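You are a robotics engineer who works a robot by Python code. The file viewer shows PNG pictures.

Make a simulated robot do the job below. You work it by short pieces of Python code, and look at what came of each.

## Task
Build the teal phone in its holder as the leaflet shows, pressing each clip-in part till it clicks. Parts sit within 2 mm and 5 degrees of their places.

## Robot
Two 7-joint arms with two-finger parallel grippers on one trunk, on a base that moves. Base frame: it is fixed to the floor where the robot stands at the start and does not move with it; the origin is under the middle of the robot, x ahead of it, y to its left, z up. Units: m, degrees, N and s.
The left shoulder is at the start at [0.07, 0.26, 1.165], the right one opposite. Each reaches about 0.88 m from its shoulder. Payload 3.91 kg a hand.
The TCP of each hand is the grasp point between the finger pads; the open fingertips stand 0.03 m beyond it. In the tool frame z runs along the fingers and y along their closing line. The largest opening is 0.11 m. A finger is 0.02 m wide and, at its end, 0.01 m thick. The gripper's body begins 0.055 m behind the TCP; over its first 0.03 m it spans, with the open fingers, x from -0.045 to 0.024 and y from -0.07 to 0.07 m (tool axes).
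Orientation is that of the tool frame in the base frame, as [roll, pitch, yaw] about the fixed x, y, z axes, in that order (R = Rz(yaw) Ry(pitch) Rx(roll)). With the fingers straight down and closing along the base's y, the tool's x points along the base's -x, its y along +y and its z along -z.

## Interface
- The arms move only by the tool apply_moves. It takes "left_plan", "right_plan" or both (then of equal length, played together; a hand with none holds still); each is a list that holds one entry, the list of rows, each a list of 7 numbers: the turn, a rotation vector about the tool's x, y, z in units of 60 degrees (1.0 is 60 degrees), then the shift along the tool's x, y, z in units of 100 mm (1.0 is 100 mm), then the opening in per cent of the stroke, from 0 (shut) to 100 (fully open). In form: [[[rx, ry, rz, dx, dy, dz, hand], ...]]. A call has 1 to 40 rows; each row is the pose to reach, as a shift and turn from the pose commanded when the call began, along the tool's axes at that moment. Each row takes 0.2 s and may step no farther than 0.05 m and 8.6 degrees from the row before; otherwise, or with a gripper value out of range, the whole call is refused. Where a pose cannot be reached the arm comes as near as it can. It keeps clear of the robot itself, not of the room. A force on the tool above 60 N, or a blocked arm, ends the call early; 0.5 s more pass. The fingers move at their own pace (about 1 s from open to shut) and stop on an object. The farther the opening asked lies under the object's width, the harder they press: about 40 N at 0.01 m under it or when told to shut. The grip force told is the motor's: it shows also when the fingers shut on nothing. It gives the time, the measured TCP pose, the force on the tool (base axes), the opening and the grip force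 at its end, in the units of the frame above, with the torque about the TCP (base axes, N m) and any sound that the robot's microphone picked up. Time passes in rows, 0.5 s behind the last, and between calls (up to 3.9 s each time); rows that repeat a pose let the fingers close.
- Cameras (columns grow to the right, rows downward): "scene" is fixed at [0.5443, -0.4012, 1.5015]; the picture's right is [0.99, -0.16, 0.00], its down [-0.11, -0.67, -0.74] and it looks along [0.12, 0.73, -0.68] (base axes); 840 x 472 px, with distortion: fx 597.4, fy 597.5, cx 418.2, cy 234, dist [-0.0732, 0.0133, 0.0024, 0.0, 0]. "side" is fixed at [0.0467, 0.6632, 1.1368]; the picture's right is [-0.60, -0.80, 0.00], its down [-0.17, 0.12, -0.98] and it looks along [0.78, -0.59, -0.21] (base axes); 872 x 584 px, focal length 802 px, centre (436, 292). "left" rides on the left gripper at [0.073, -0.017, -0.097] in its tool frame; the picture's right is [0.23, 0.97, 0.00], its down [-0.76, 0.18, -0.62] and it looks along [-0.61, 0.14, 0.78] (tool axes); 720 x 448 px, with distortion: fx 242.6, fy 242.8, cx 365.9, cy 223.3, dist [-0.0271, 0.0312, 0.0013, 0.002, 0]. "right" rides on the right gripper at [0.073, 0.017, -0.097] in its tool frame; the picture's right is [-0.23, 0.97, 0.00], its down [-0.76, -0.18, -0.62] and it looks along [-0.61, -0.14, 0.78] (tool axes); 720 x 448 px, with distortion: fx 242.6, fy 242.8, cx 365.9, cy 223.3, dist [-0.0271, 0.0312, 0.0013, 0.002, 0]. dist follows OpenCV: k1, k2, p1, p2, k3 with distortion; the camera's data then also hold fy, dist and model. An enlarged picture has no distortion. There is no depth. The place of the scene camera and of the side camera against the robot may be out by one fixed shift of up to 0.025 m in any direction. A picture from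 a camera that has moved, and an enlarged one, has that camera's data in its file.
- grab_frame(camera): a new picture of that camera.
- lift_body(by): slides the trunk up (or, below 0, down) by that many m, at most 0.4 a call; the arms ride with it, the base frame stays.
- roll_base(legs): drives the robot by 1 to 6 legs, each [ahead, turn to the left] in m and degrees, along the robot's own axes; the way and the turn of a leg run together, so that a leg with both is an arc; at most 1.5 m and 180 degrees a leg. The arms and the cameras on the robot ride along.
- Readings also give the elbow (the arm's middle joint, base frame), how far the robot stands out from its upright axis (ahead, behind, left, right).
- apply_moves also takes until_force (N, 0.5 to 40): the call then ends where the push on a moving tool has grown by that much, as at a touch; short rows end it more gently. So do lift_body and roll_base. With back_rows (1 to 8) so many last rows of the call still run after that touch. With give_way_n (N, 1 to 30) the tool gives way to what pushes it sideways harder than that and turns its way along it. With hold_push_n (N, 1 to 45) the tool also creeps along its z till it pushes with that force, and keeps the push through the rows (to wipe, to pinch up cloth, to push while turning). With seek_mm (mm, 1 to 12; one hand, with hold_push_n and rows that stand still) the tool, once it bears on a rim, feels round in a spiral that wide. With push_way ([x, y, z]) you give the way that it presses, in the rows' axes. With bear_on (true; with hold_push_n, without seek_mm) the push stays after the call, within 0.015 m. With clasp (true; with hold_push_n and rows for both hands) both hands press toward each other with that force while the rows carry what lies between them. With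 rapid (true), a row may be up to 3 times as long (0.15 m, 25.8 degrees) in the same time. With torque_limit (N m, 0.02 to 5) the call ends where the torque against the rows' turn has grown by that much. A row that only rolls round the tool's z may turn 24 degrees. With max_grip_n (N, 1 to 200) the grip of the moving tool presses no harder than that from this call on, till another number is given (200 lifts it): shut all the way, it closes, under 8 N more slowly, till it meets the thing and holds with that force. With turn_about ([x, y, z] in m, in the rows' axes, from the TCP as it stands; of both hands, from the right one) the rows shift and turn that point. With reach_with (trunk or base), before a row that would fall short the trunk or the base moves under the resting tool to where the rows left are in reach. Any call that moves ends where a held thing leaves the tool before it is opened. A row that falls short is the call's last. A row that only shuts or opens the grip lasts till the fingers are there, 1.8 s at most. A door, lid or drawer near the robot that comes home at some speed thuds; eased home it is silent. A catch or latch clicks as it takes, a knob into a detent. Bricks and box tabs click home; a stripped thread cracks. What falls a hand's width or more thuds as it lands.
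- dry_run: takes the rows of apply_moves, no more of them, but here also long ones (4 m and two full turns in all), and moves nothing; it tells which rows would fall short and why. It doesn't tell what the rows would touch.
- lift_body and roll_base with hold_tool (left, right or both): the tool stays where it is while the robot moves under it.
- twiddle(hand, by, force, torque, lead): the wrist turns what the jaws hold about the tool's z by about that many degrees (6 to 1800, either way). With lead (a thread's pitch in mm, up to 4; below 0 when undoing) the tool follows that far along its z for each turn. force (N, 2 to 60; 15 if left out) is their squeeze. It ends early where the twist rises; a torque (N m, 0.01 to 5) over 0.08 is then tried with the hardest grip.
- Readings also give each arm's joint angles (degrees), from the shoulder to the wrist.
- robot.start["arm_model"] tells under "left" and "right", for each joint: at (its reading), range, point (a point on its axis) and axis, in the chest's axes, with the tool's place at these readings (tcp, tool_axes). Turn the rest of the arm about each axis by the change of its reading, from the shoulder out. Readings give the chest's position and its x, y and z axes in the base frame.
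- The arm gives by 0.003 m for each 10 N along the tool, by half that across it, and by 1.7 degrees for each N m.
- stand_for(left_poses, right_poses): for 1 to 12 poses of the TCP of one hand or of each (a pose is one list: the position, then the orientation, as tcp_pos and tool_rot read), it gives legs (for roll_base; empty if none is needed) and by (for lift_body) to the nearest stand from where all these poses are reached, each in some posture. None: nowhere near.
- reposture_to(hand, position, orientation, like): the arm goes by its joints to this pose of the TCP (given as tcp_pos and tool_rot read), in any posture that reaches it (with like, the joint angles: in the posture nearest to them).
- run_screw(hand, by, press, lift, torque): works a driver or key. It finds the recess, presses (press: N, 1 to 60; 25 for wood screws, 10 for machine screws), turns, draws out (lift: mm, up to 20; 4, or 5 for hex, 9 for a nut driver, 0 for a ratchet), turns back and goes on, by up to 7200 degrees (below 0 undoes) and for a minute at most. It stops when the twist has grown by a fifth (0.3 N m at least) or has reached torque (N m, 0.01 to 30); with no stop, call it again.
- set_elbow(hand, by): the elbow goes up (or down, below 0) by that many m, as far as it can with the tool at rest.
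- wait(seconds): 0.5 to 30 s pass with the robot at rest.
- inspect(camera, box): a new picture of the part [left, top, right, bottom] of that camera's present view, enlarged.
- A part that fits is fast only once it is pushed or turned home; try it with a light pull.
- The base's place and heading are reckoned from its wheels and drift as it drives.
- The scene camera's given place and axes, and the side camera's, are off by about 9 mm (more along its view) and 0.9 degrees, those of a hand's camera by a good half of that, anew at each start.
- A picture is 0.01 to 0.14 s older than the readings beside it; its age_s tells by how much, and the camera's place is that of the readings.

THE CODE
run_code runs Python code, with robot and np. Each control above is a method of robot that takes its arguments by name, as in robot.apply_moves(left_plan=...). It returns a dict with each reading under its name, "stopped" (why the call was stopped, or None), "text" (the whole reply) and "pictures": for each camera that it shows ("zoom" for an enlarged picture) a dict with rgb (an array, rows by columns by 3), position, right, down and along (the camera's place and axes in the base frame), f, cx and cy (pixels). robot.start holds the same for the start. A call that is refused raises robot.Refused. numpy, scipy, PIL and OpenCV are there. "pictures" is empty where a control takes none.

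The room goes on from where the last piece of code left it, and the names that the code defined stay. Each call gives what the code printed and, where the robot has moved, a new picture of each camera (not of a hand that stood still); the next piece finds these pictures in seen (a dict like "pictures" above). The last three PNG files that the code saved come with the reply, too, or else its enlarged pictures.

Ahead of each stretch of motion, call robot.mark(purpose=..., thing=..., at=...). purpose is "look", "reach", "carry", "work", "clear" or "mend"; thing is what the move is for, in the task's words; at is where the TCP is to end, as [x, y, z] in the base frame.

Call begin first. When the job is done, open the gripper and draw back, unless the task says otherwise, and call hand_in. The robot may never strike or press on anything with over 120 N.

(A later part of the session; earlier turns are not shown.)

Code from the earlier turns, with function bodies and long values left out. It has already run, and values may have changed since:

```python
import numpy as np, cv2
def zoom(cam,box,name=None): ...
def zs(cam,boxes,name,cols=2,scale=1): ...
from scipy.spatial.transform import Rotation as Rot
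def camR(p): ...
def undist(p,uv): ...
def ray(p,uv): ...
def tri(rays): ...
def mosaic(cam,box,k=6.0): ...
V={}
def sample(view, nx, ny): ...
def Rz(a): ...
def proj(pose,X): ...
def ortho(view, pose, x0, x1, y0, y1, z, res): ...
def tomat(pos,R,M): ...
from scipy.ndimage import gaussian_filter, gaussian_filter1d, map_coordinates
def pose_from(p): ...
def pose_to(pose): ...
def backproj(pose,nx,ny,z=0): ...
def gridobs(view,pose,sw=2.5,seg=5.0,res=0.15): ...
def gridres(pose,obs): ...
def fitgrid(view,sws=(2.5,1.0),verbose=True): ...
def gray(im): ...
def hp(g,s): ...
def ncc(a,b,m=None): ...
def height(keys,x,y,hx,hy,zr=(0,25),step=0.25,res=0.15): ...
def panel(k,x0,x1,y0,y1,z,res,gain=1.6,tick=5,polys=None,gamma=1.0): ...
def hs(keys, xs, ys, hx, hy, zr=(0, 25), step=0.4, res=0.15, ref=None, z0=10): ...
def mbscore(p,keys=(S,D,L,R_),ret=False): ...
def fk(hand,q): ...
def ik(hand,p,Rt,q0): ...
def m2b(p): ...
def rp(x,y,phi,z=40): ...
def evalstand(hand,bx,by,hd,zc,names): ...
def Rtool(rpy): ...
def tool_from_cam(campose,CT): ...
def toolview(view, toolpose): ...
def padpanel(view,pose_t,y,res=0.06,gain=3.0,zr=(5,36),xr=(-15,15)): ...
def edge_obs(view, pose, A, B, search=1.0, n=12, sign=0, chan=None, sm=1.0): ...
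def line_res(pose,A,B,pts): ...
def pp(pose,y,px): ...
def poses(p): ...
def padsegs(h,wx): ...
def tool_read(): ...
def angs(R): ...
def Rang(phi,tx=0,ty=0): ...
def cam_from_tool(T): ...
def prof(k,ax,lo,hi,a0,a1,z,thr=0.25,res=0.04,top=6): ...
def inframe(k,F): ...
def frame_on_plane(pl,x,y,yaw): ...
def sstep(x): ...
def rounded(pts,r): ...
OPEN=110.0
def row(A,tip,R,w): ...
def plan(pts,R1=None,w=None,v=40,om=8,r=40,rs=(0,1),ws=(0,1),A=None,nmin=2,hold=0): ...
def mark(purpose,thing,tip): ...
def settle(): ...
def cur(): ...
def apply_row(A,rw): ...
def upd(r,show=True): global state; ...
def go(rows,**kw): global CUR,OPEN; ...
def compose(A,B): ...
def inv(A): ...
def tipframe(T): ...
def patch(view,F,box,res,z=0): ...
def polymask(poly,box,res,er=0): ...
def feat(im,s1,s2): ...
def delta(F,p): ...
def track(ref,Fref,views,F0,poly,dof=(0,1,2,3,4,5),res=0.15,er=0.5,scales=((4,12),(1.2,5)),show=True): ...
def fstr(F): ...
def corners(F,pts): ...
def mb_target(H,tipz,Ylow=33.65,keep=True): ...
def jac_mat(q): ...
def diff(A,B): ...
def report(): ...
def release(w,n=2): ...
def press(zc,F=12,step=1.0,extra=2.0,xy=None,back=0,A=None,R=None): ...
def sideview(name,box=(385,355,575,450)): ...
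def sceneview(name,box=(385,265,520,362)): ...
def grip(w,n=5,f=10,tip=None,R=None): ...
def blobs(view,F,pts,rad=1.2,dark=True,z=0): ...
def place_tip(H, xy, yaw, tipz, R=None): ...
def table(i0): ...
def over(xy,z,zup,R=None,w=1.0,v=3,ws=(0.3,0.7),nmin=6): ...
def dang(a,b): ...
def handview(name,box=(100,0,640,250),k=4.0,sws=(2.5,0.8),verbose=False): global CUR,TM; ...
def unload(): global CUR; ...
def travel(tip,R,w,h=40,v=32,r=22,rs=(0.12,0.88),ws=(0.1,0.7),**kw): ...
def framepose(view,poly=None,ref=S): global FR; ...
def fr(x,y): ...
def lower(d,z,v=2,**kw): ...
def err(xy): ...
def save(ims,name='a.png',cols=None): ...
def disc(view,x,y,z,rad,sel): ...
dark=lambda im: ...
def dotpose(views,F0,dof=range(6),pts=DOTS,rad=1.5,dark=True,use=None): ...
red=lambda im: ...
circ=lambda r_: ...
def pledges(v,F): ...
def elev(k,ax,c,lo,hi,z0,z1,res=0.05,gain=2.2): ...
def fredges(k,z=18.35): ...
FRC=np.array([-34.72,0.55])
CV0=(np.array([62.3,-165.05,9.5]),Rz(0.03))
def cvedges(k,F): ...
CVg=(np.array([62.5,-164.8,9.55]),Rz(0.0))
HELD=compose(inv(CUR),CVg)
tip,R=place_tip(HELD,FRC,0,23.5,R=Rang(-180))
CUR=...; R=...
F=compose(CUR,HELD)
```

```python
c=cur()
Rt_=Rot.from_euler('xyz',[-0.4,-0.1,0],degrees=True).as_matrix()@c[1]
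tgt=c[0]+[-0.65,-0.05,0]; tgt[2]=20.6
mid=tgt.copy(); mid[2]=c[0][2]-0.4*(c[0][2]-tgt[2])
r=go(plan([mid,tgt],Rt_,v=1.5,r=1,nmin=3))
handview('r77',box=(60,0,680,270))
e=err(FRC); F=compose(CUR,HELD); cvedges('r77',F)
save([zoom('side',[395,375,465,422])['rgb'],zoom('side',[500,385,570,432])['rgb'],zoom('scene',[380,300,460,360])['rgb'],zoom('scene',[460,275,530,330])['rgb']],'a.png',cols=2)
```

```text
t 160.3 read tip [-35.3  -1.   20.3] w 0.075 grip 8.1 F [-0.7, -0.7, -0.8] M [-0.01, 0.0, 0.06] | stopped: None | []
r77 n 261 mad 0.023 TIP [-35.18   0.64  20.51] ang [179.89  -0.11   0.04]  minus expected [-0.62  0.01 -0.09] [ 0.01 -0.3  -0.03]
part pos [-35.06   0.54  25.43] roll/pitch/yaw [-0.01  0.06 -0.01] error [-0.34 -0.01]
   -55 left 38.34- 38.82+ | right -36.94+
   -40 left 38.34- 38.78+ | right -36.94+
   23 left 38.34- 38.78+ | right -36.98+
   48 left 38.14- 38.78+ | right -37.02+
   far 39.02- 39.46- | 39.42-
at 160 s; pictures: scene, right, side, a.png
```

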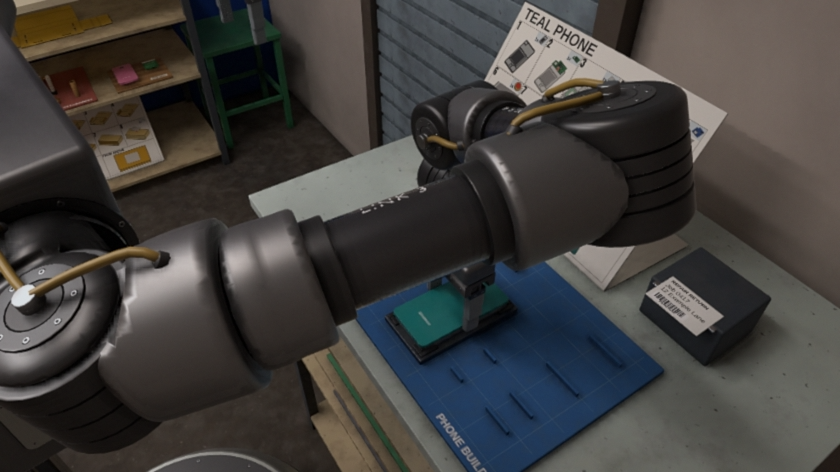

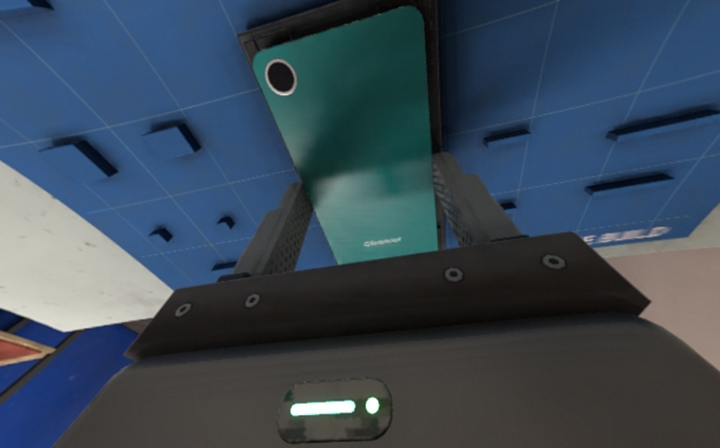

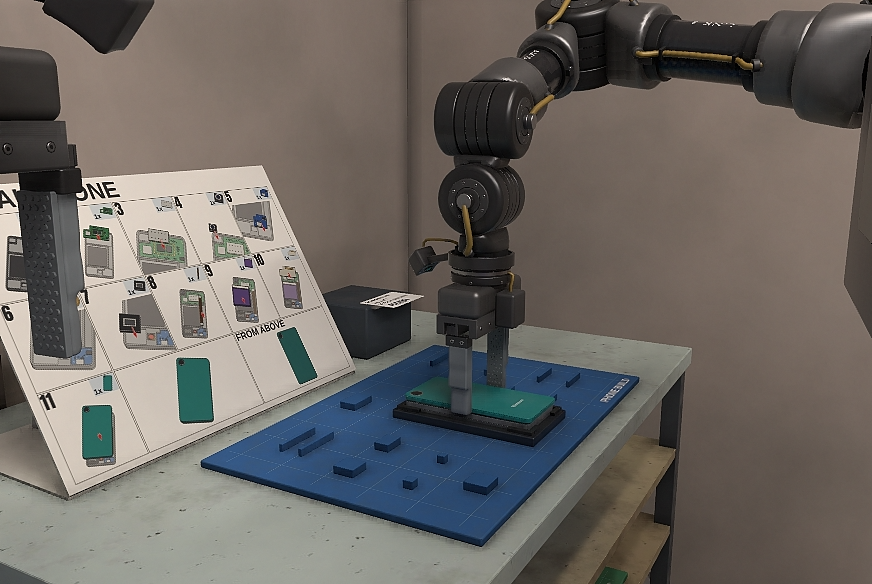

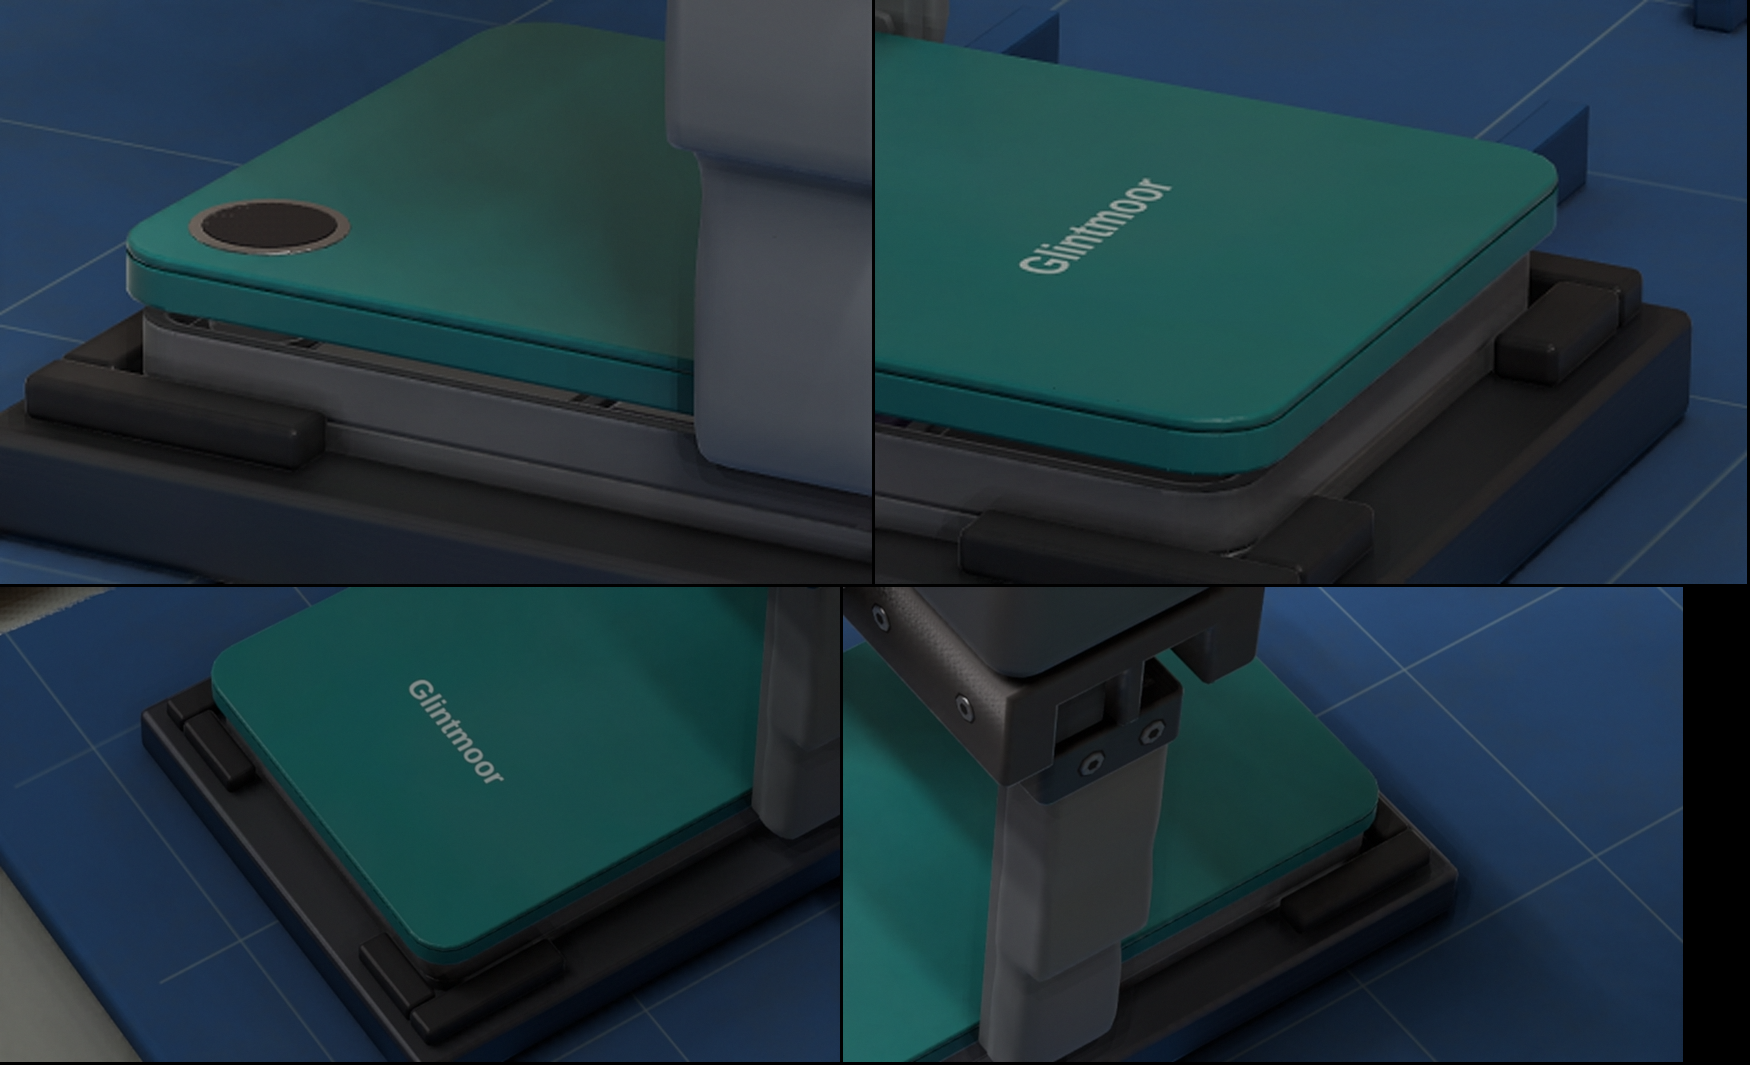

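```python
A=cur(); p=A[0].copy()
rows=[row(A,[p[0]+0.35,p[1]-0.03,z],A[1],OPEN) for z in (20.0,19.3,18.6,17.9,17.2,16.5,15.8)]
r=go(rows,until_force=2.5)
handview('r78',box=(60,0,680,270))
e=err(FRC); F=compose(CUR,HELD); cvedges('r78',F)
save([zoom('side',[395,375,465,422])['rgb'],zoom('side',[500,385,570,432])['rgb'],zoom('scene',[380,300,460,360])['rgb'],zoom('scene',[460,275,530,330])['rgb']],'a.png',cols=2)
```

```text
t 162.0 read tip [-34.9   0.2  16.6] w 0.075 grip 7.9 F [2.1, 0.2, -0.3] M [0.0, -0.05, -0.02] | stopped: None | []
r78 n 248 mad 0.022 TIP [-35.46   0.85  16.25] ang [179.87  -0.12  -0.01]  minus expected [-0.63  0.24  0.45] [-0.02 -0.02 -0.05]
part pos [-35.35   0.75  21.16] roll/pitch/yaw [-0.03  0.01 -0.03] error [-0.63  0.2 ]
   -55 left 39.15+ 39.99- | right -36.69+
   -40 left 38.11- 39.99- | right -36.69+
   23 left 38.03- 40.03- | right -36.81+
   48 left 38.31- 40.47+ | right -36.85+
   far 38.77- 39.17- | 39.13-
at 162 s; pictures: scene, right, side, a.png
```

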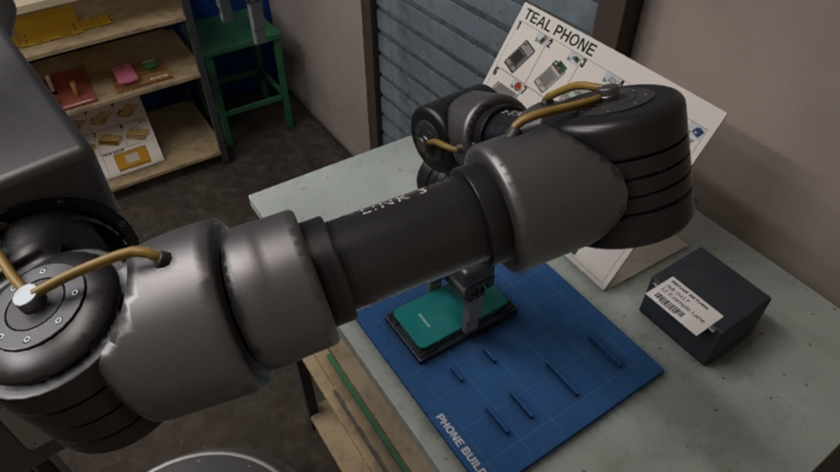

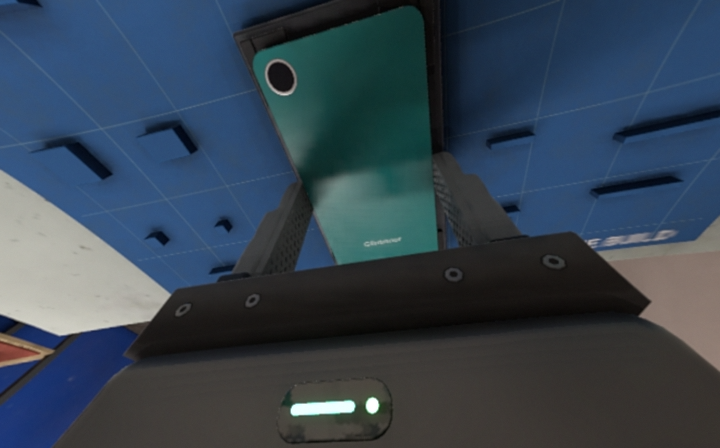

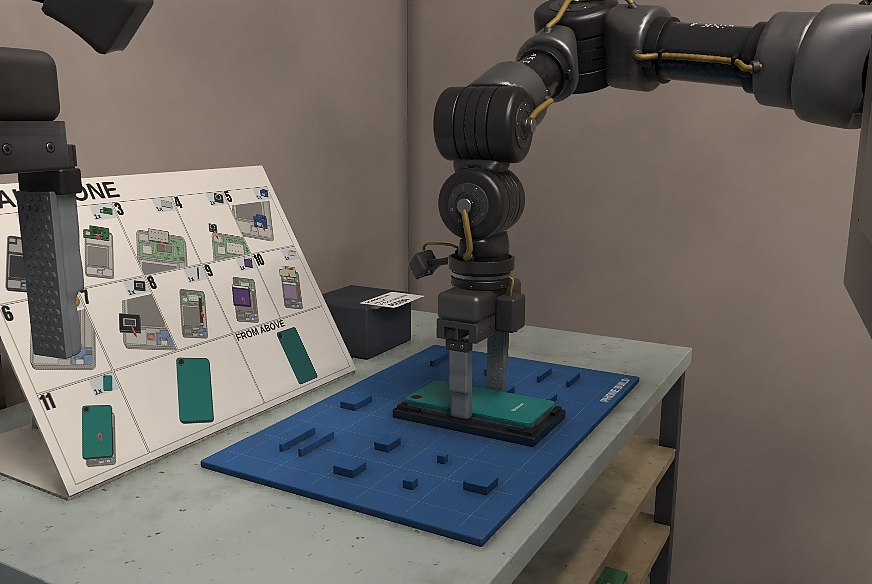

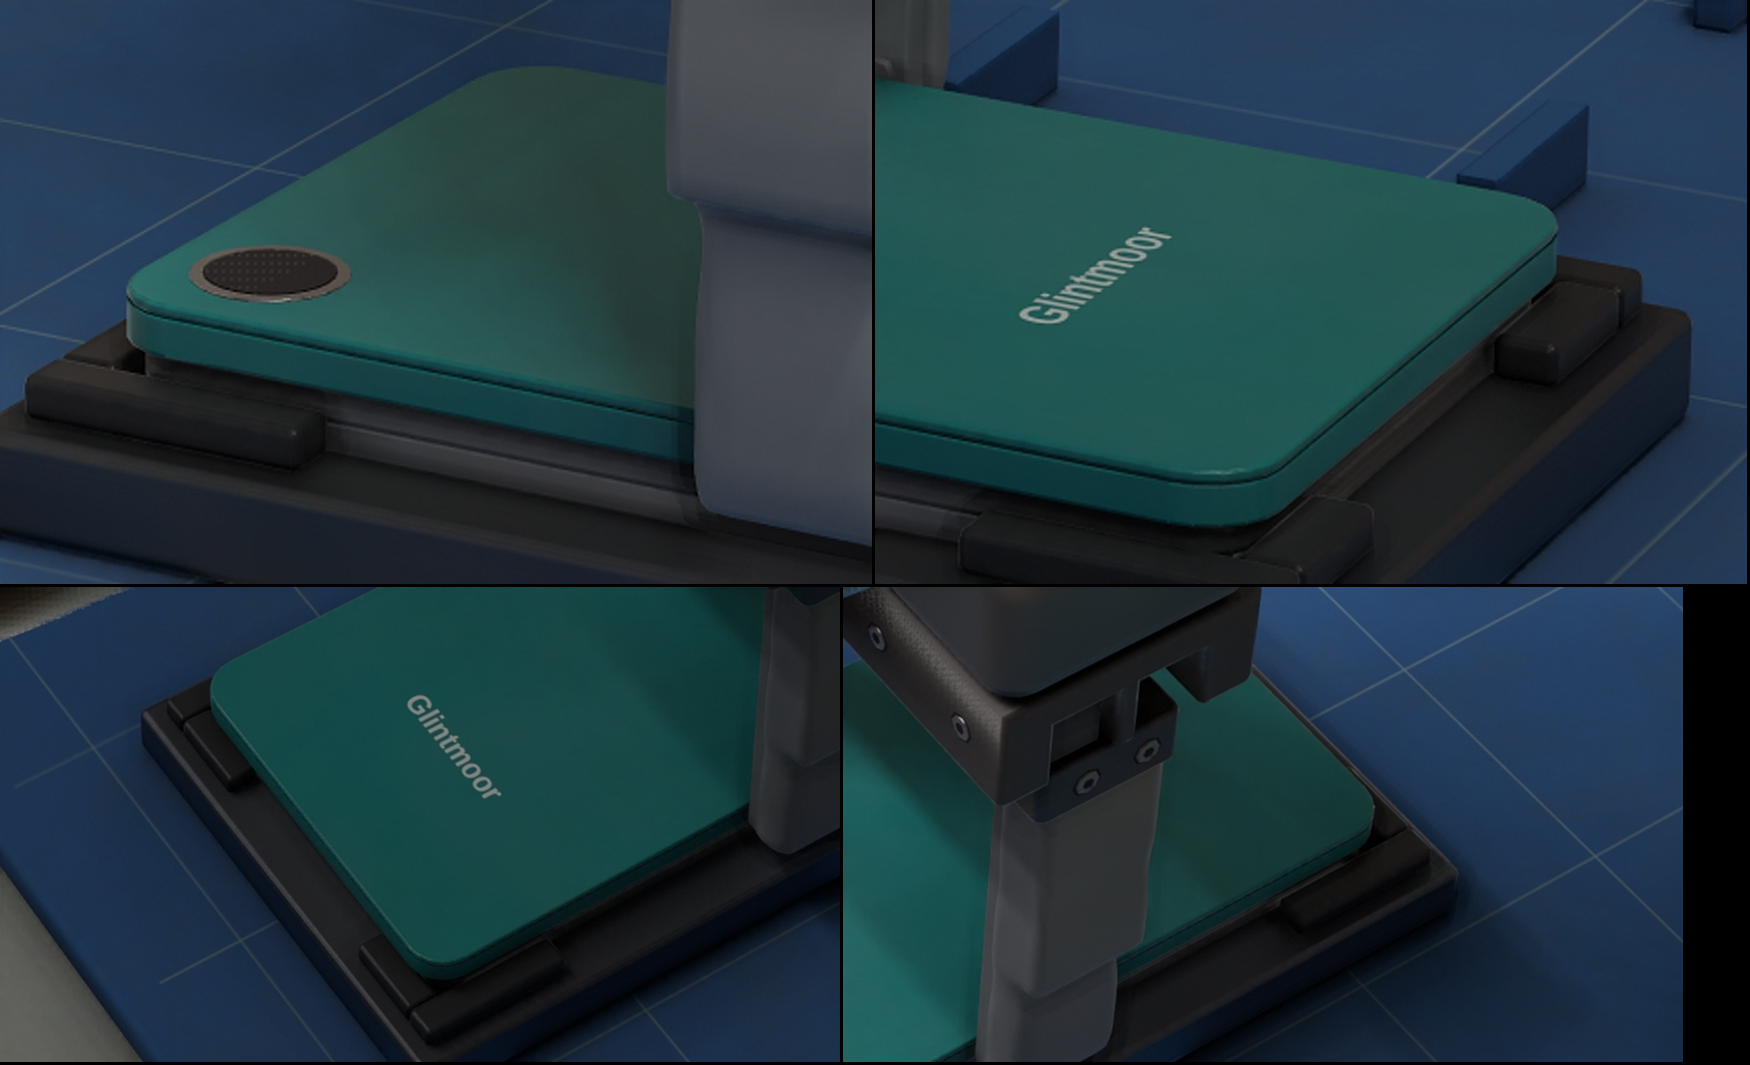

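```python
r=release(81,n=2)
A=cur(); p=A[0].copy()
mark('work','teal back cover',[-34.8,0.5,19.6])
seq=[(0.0,18.5,81),(0.0,22,81),(0.3,25.5,81),(0.6,27.5,81),(1,28,55),(1,27.5,25),(1,26.7,1),(1,25.8,1),(1,25,1)]
d=np.array([-34.8,0.5])-p[:2]
r=go([row(A,[p[0]+s*d[0],p[1]+s*d[1],z],A[1],w) for s,z,w in seq],max_grip_n=200)
handview('r79',box=(60,0,680,270))
cvedges('r79',(np.array([-35,0.6,21.0]),np.eye(3)))
sideview('s79'); 
save([zoom('side',[395,375,465,422])['rgb'],zoom('side',[500,385,570,432])['rgb'],elev('s79',1,38.15,0,45,8,26),elev('s79',1,38.15,-115,-70,8,26)],'a.png',cols=2)
```

```text
t 162.8 read tip [-34.8   0.4  16.4] w 0.0808 grip 0.0 F [0.8, 0.2, 0.4] M [0.03, 0.0, -0.03] | stopped: None | ['right_mean force: [0.46, -0.01, 0.16]']
t 165.7 read tip [-33.1  -0.7  25.1] w 0.0 grip 30.9 F [-1.2, 0.7, 0.1] M [-0.01, -0.02, 0.04] | stopped: None | []
r79 n 310 mad 0.023 TIP [-33.54   0.23  25.08] ang [179.85  -0.14   0.  ]  minus expected [ 1.26 -0.27  0.08] [-0.01 -0.01  0.01]
   -55 left 39.44+ 40.00+ | right -36.80+
   -40 left 38.00- 40.28- | right -36.80+
   23 left 37.88- 40.36- | right -36.92+ -36.64-
   48 left 38.08- 39.20+ | right -36.92+
   far 38.92- 39.36- | 39.32-
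at 166 s; pictures: scene, right, side, a.png
```

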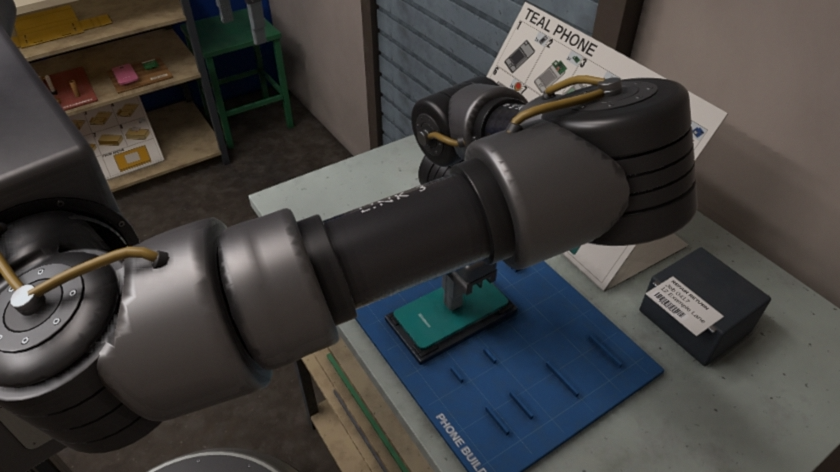

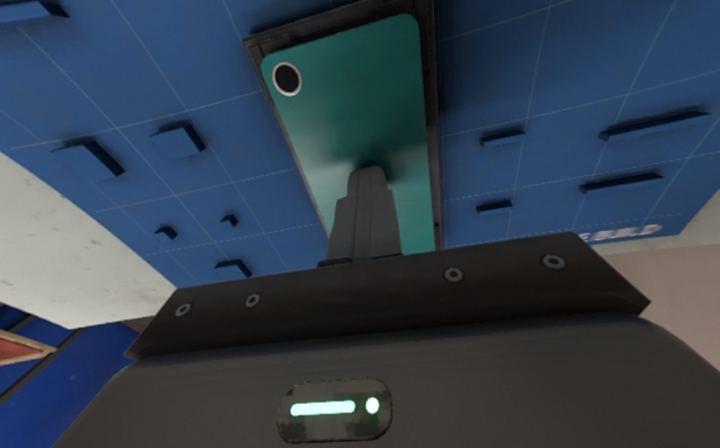

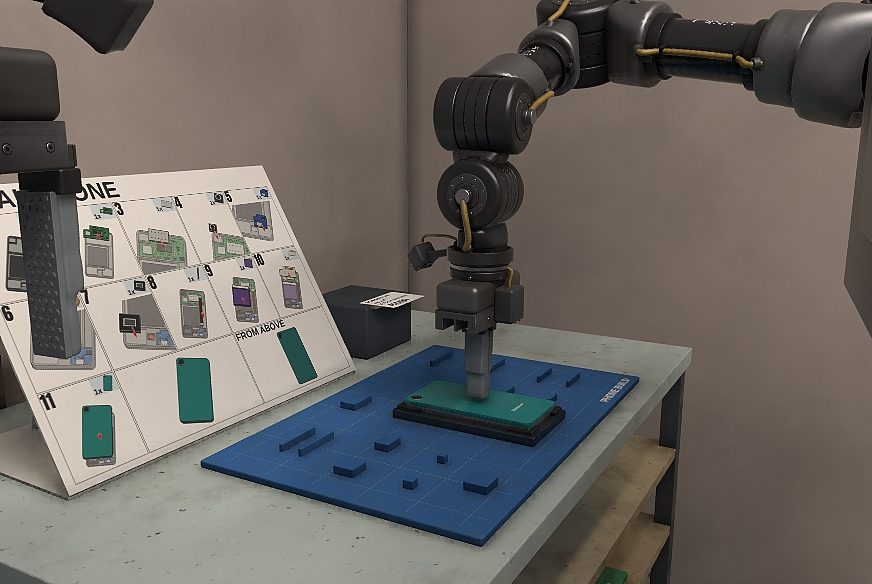

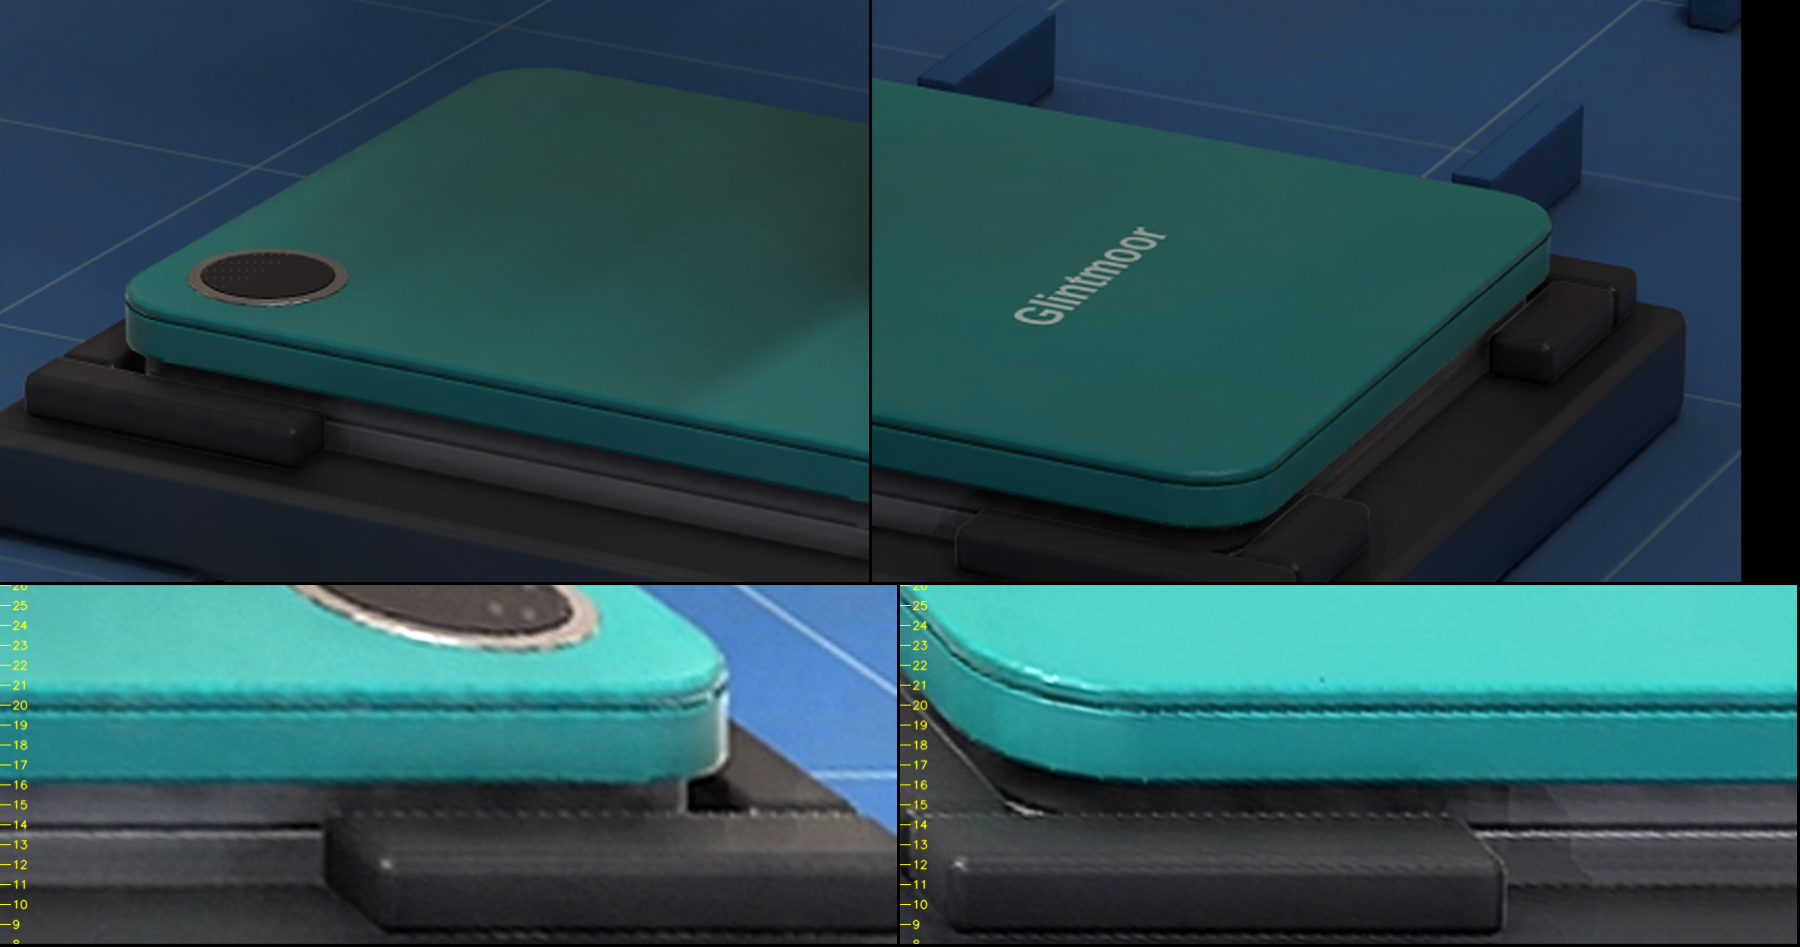

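```python
r=press(21.0,20,extra=5)
handview('r80',box=(60,0,680,270),sws=(4,2,0.8)) if r['stopped'] else None
if not r['stopped']:
    CMD80=CUR; p,R=tool_read(); CUR=(p+R[:,2]*30,CUR[1]); handview('r80',box=(60,0,680,270),sws=(4,2,0.8)); print('aim',CMD80[0])
sideview('s80'); 
save([zoom('side',[395,375,465,422])['rgb'],zoom('side',[500,385,570,432])['rgb'],elev('s80',1,38.15,0,45,8,26),elev('s80',1,38.15,-115,-70,8,26)],'a.png',cols=2)
```

```text
t 168.9 read tip [-33.3  -0.2  20. ] w 0.0 grip 30.9 F [1.8, -0.3, 2.8] M [0.04, 0.03, 0.0] | stopped: stopped in row 13 (right hand): the force on the tool changed by as much as was asked; the commanded pose now lies on the row's line, as far along as the tool got | ['heard: snap', "stopped in row 13 (right hand): the force on the tool changed by as much as was asked; the commanded pose now lies on the row's line, as far along as the tool got"]
r80 n 290 mad 0.026 TIP [-33.67  -0.29  19.66] ang [179.89  -0.15  -0.01]  minus expected [-0.36 -0.04 -0.35] [0.04 0.05 0.08]
at 169 s; pictures: scene, right, side, a.png
```

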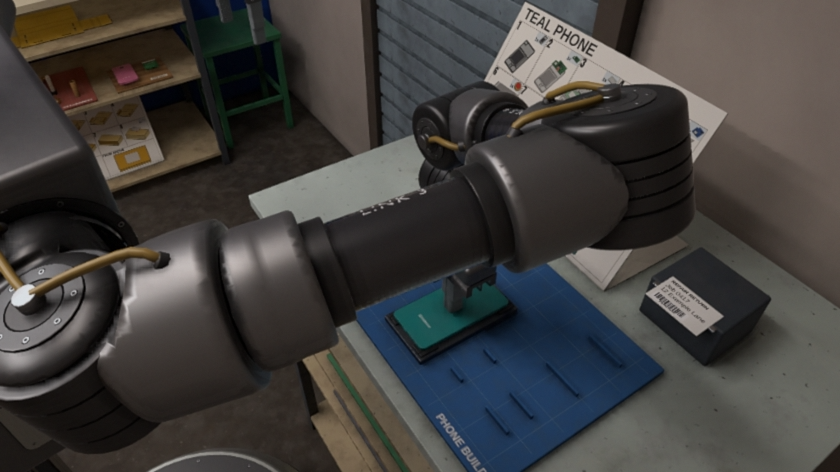

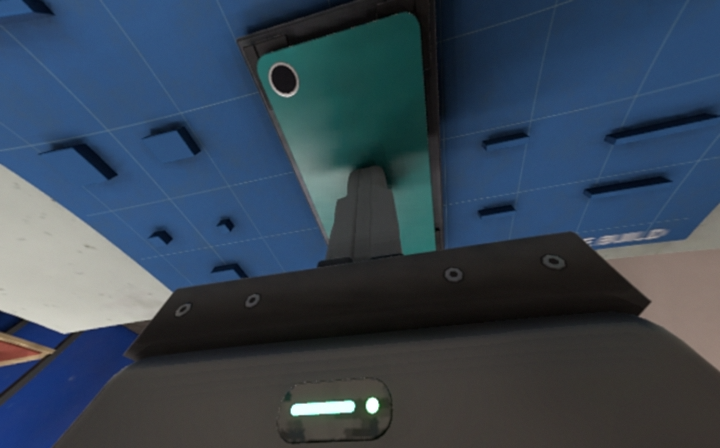

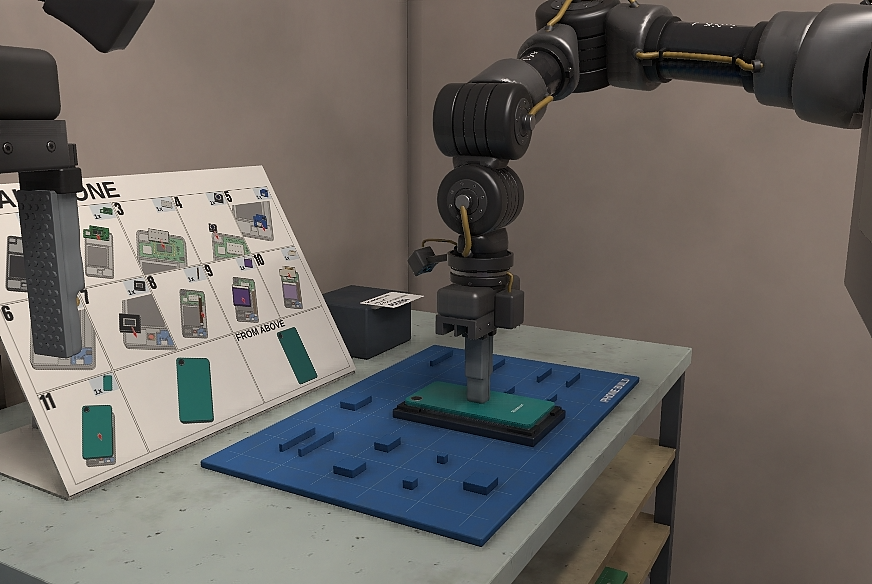

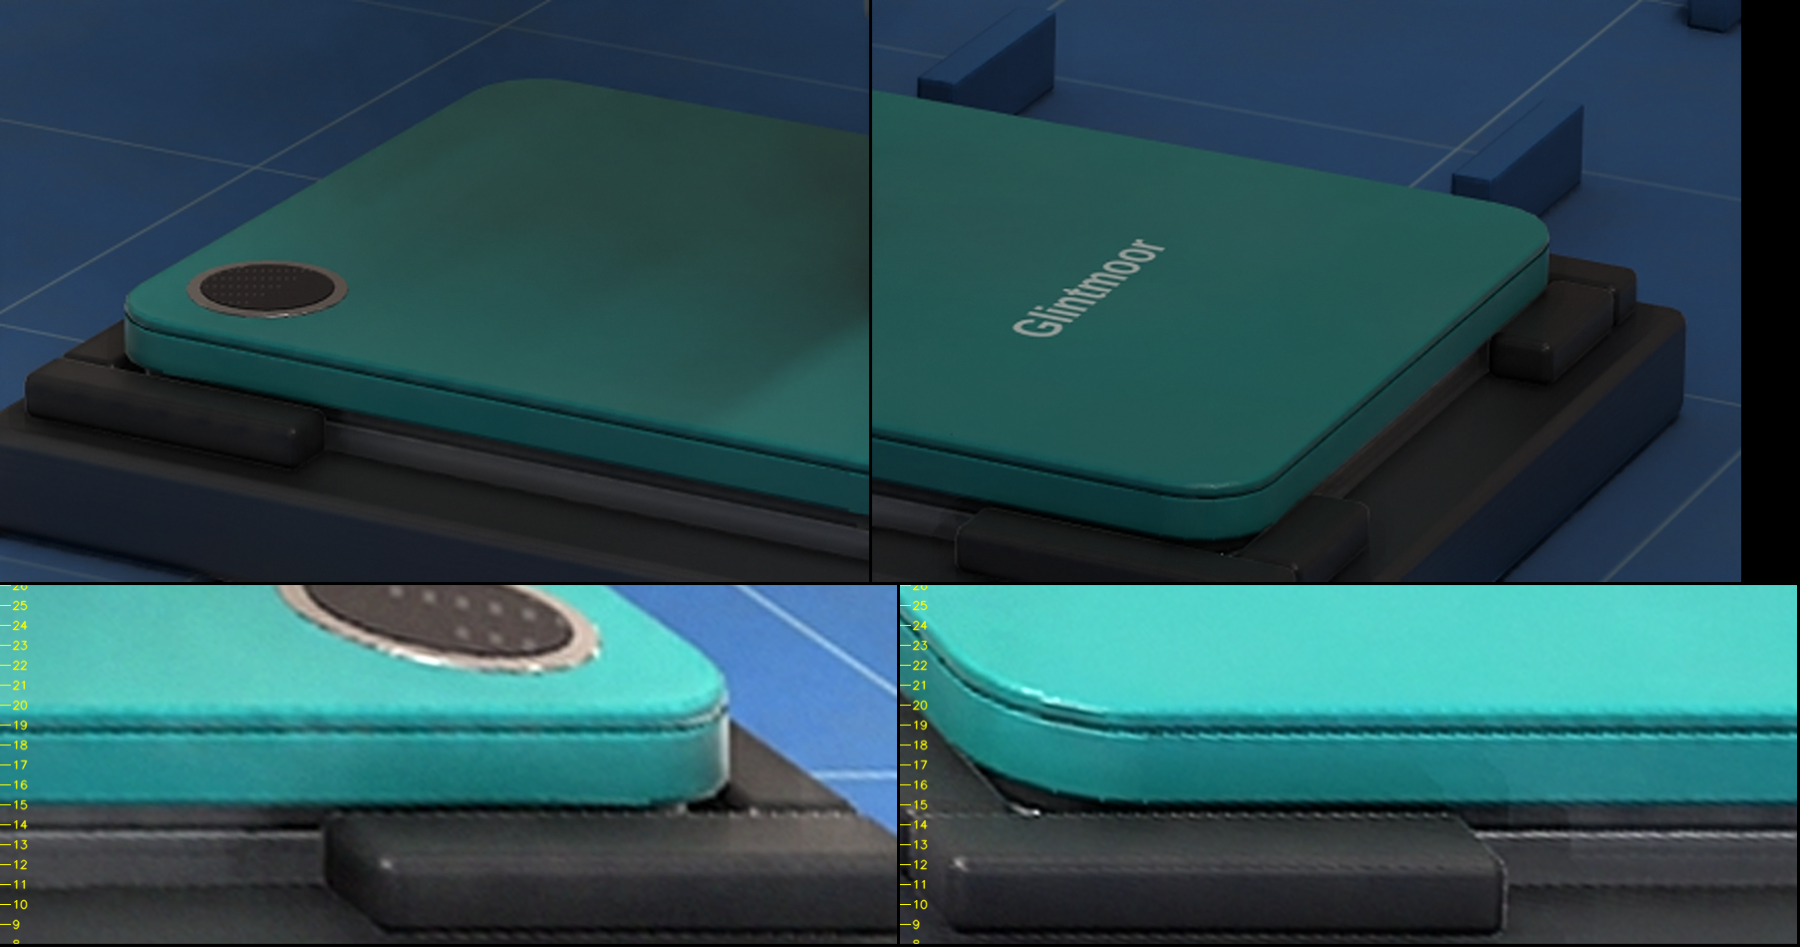

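```python
unload()
c=cur()[0]
mark('clear','teal back cover',[-75,-15,150])
rows=plan([[c[0],c[1],80],[-75,-15,150]],None,w=110,v=26,r=40,ws=(0.2,0.9))
r=go(rows,max_grip_n=200)
p,R=tool_read(); CUR=(p+R[:,2]*30,CUR[1])
sideview('s81'); sceneview('c81')
for k in ('s79','s80','s81'):
    print(k)
    for lo,hi in ((5,17),(-45,-30),(-85,-70)):
        v=V[k]; zz=np.arange(12,24,0.02); xs=np.linspace(lo,hi,40); Z,Xg=np.meshgrid(zz,xs,indexing='ij'); P=np.stack([Xg,np.full_like(Xg,38.15),Z],-1)
        im,m=sample(v,*proj(v['pose'],P)); g=gaussian_filter1d((im[...,1]-im[...,0]).mean(1),4,order=1)
        print('   x',lo,hi,'skirt bottom z %.2f'%zz[np.argmax(g[:300])])
save([panel('c81',-125,55,-52,52,19.7,0.18,gain=2.2,tick=10),panel('s81',-125,55,-52,52,19.7,0.18,gain=2.0,tick=10)],'a.png',cols=2)
save([zoom('side',[385,365,575,450])['rgb'],zoom('scene',[375,260,530,370])['rgb']],'b.png',cols=2)
```

```text
t 170.9 read tip [-74.8 -15.2 150.8] w 0.1096 grip 0.0 F [-0.3, -0.1, -0.5] M [0.02, 0.0, 0.02] | stopped: None | []
s79
   x 5 17 skirt bottom z 16.18
   x -45 -30 skirt bottom z 16.16
   x -85 -70 skirt bottom z 16.16
s80
   x 5 17 skirt bottom z 15.06
   x -45 -30 skirt bottom z 15.08
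   x -85 -70 skirt bottom z 15.08
s81
   x 5 17 skirt bottom z 15.10
   x -45 -30 skirt bottom z 15.08
   x -85 -70 skirt bottom z 15.10
at 171 s; pictures: scene, right, side, a.png, b.png
```

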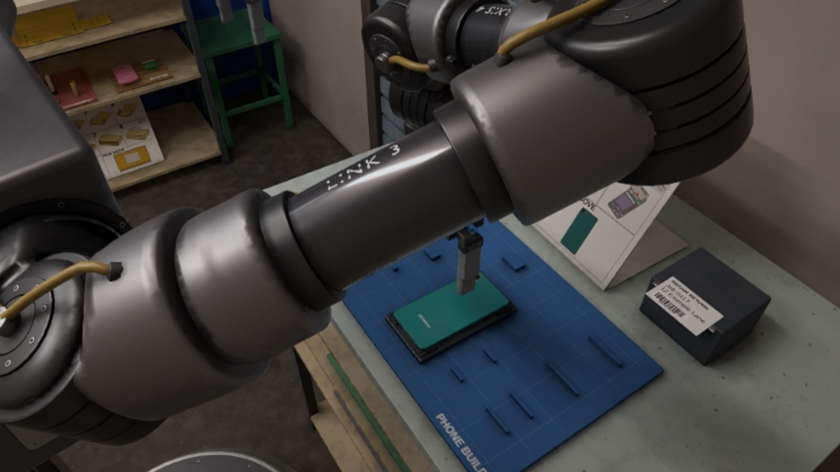

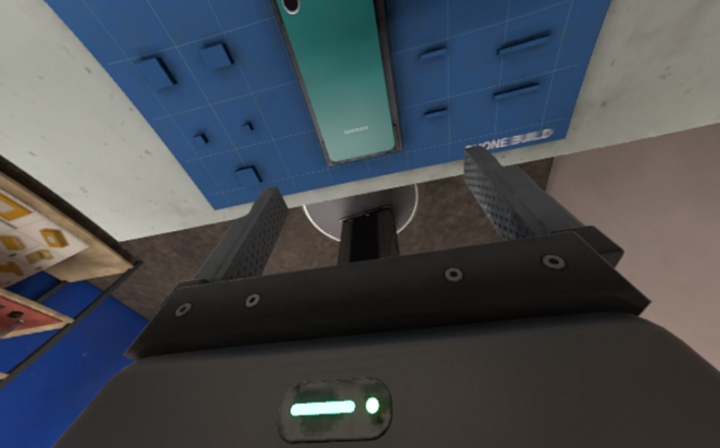

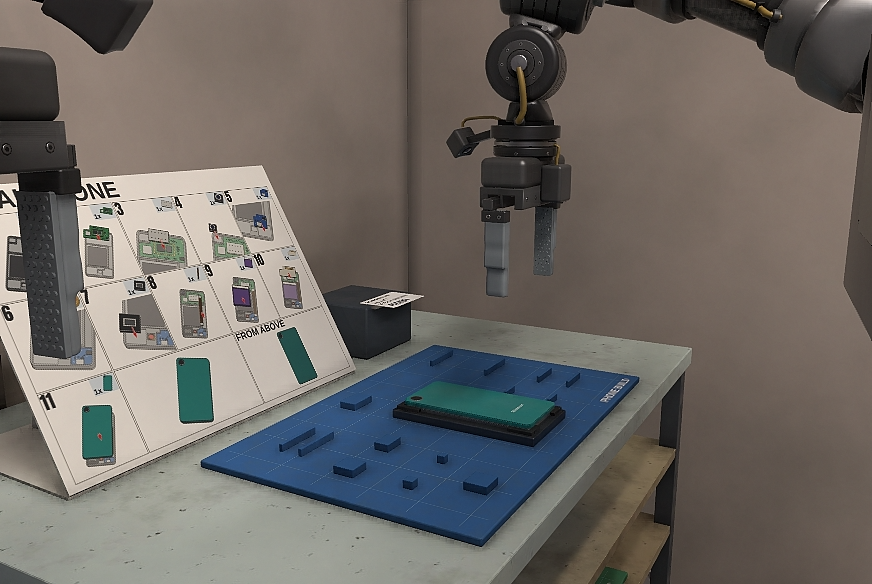

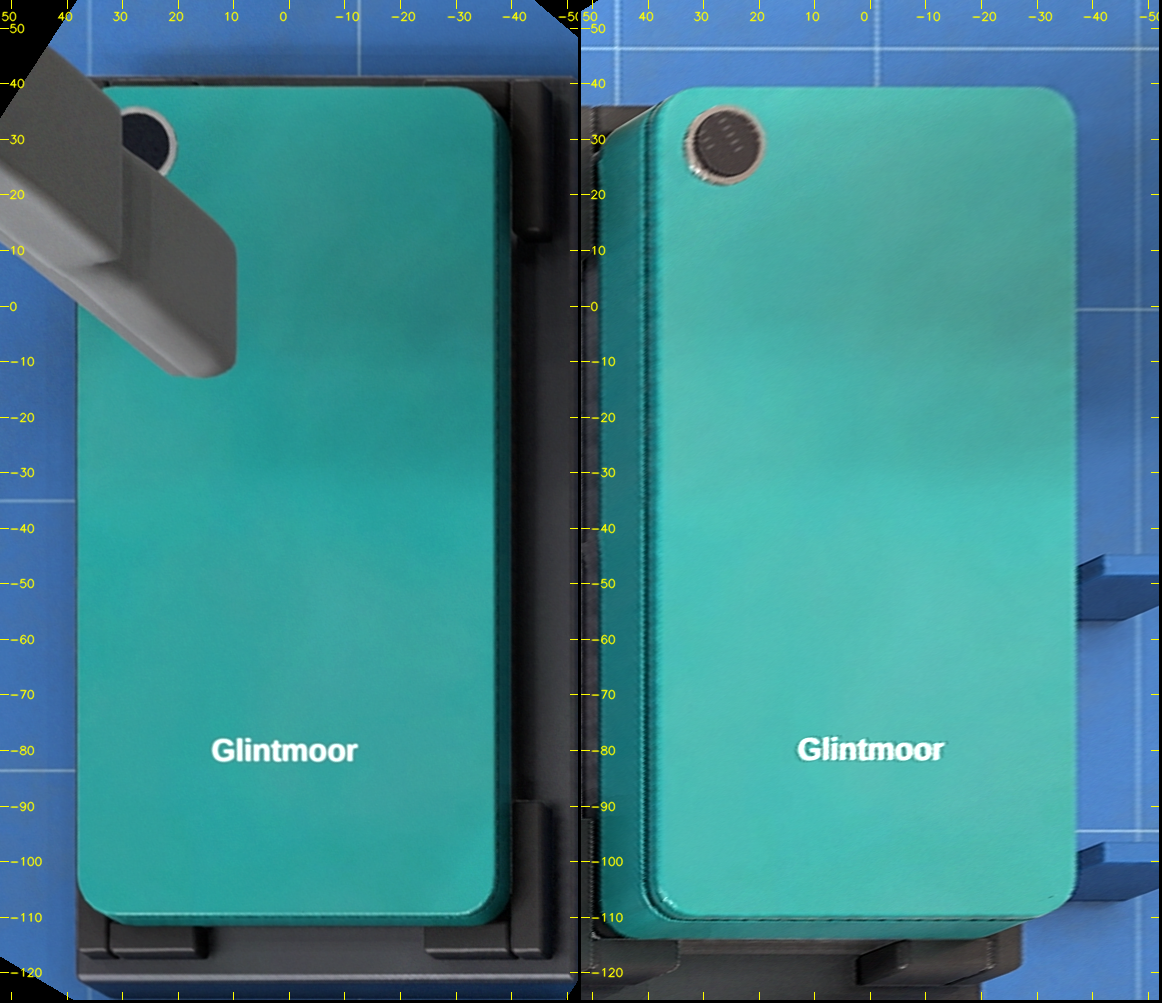

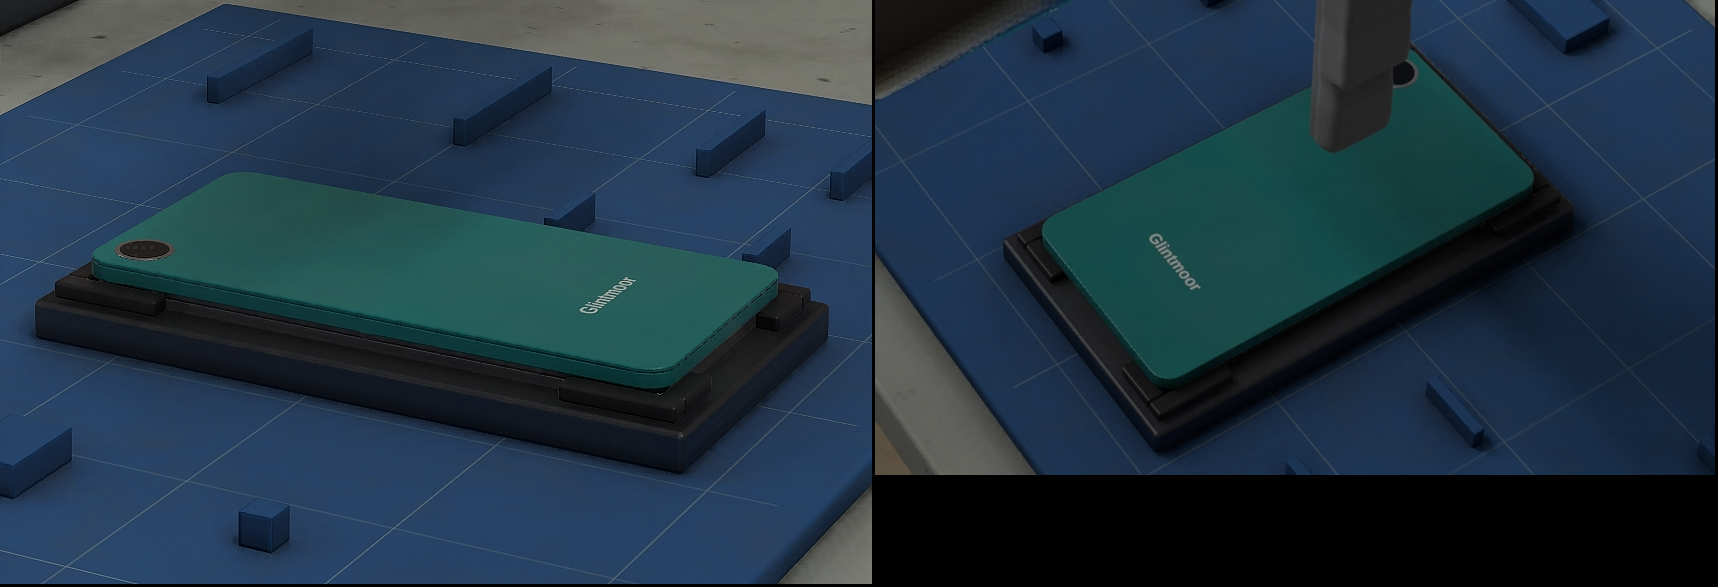

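Request:
hand_in()

```text
Handed in.
```

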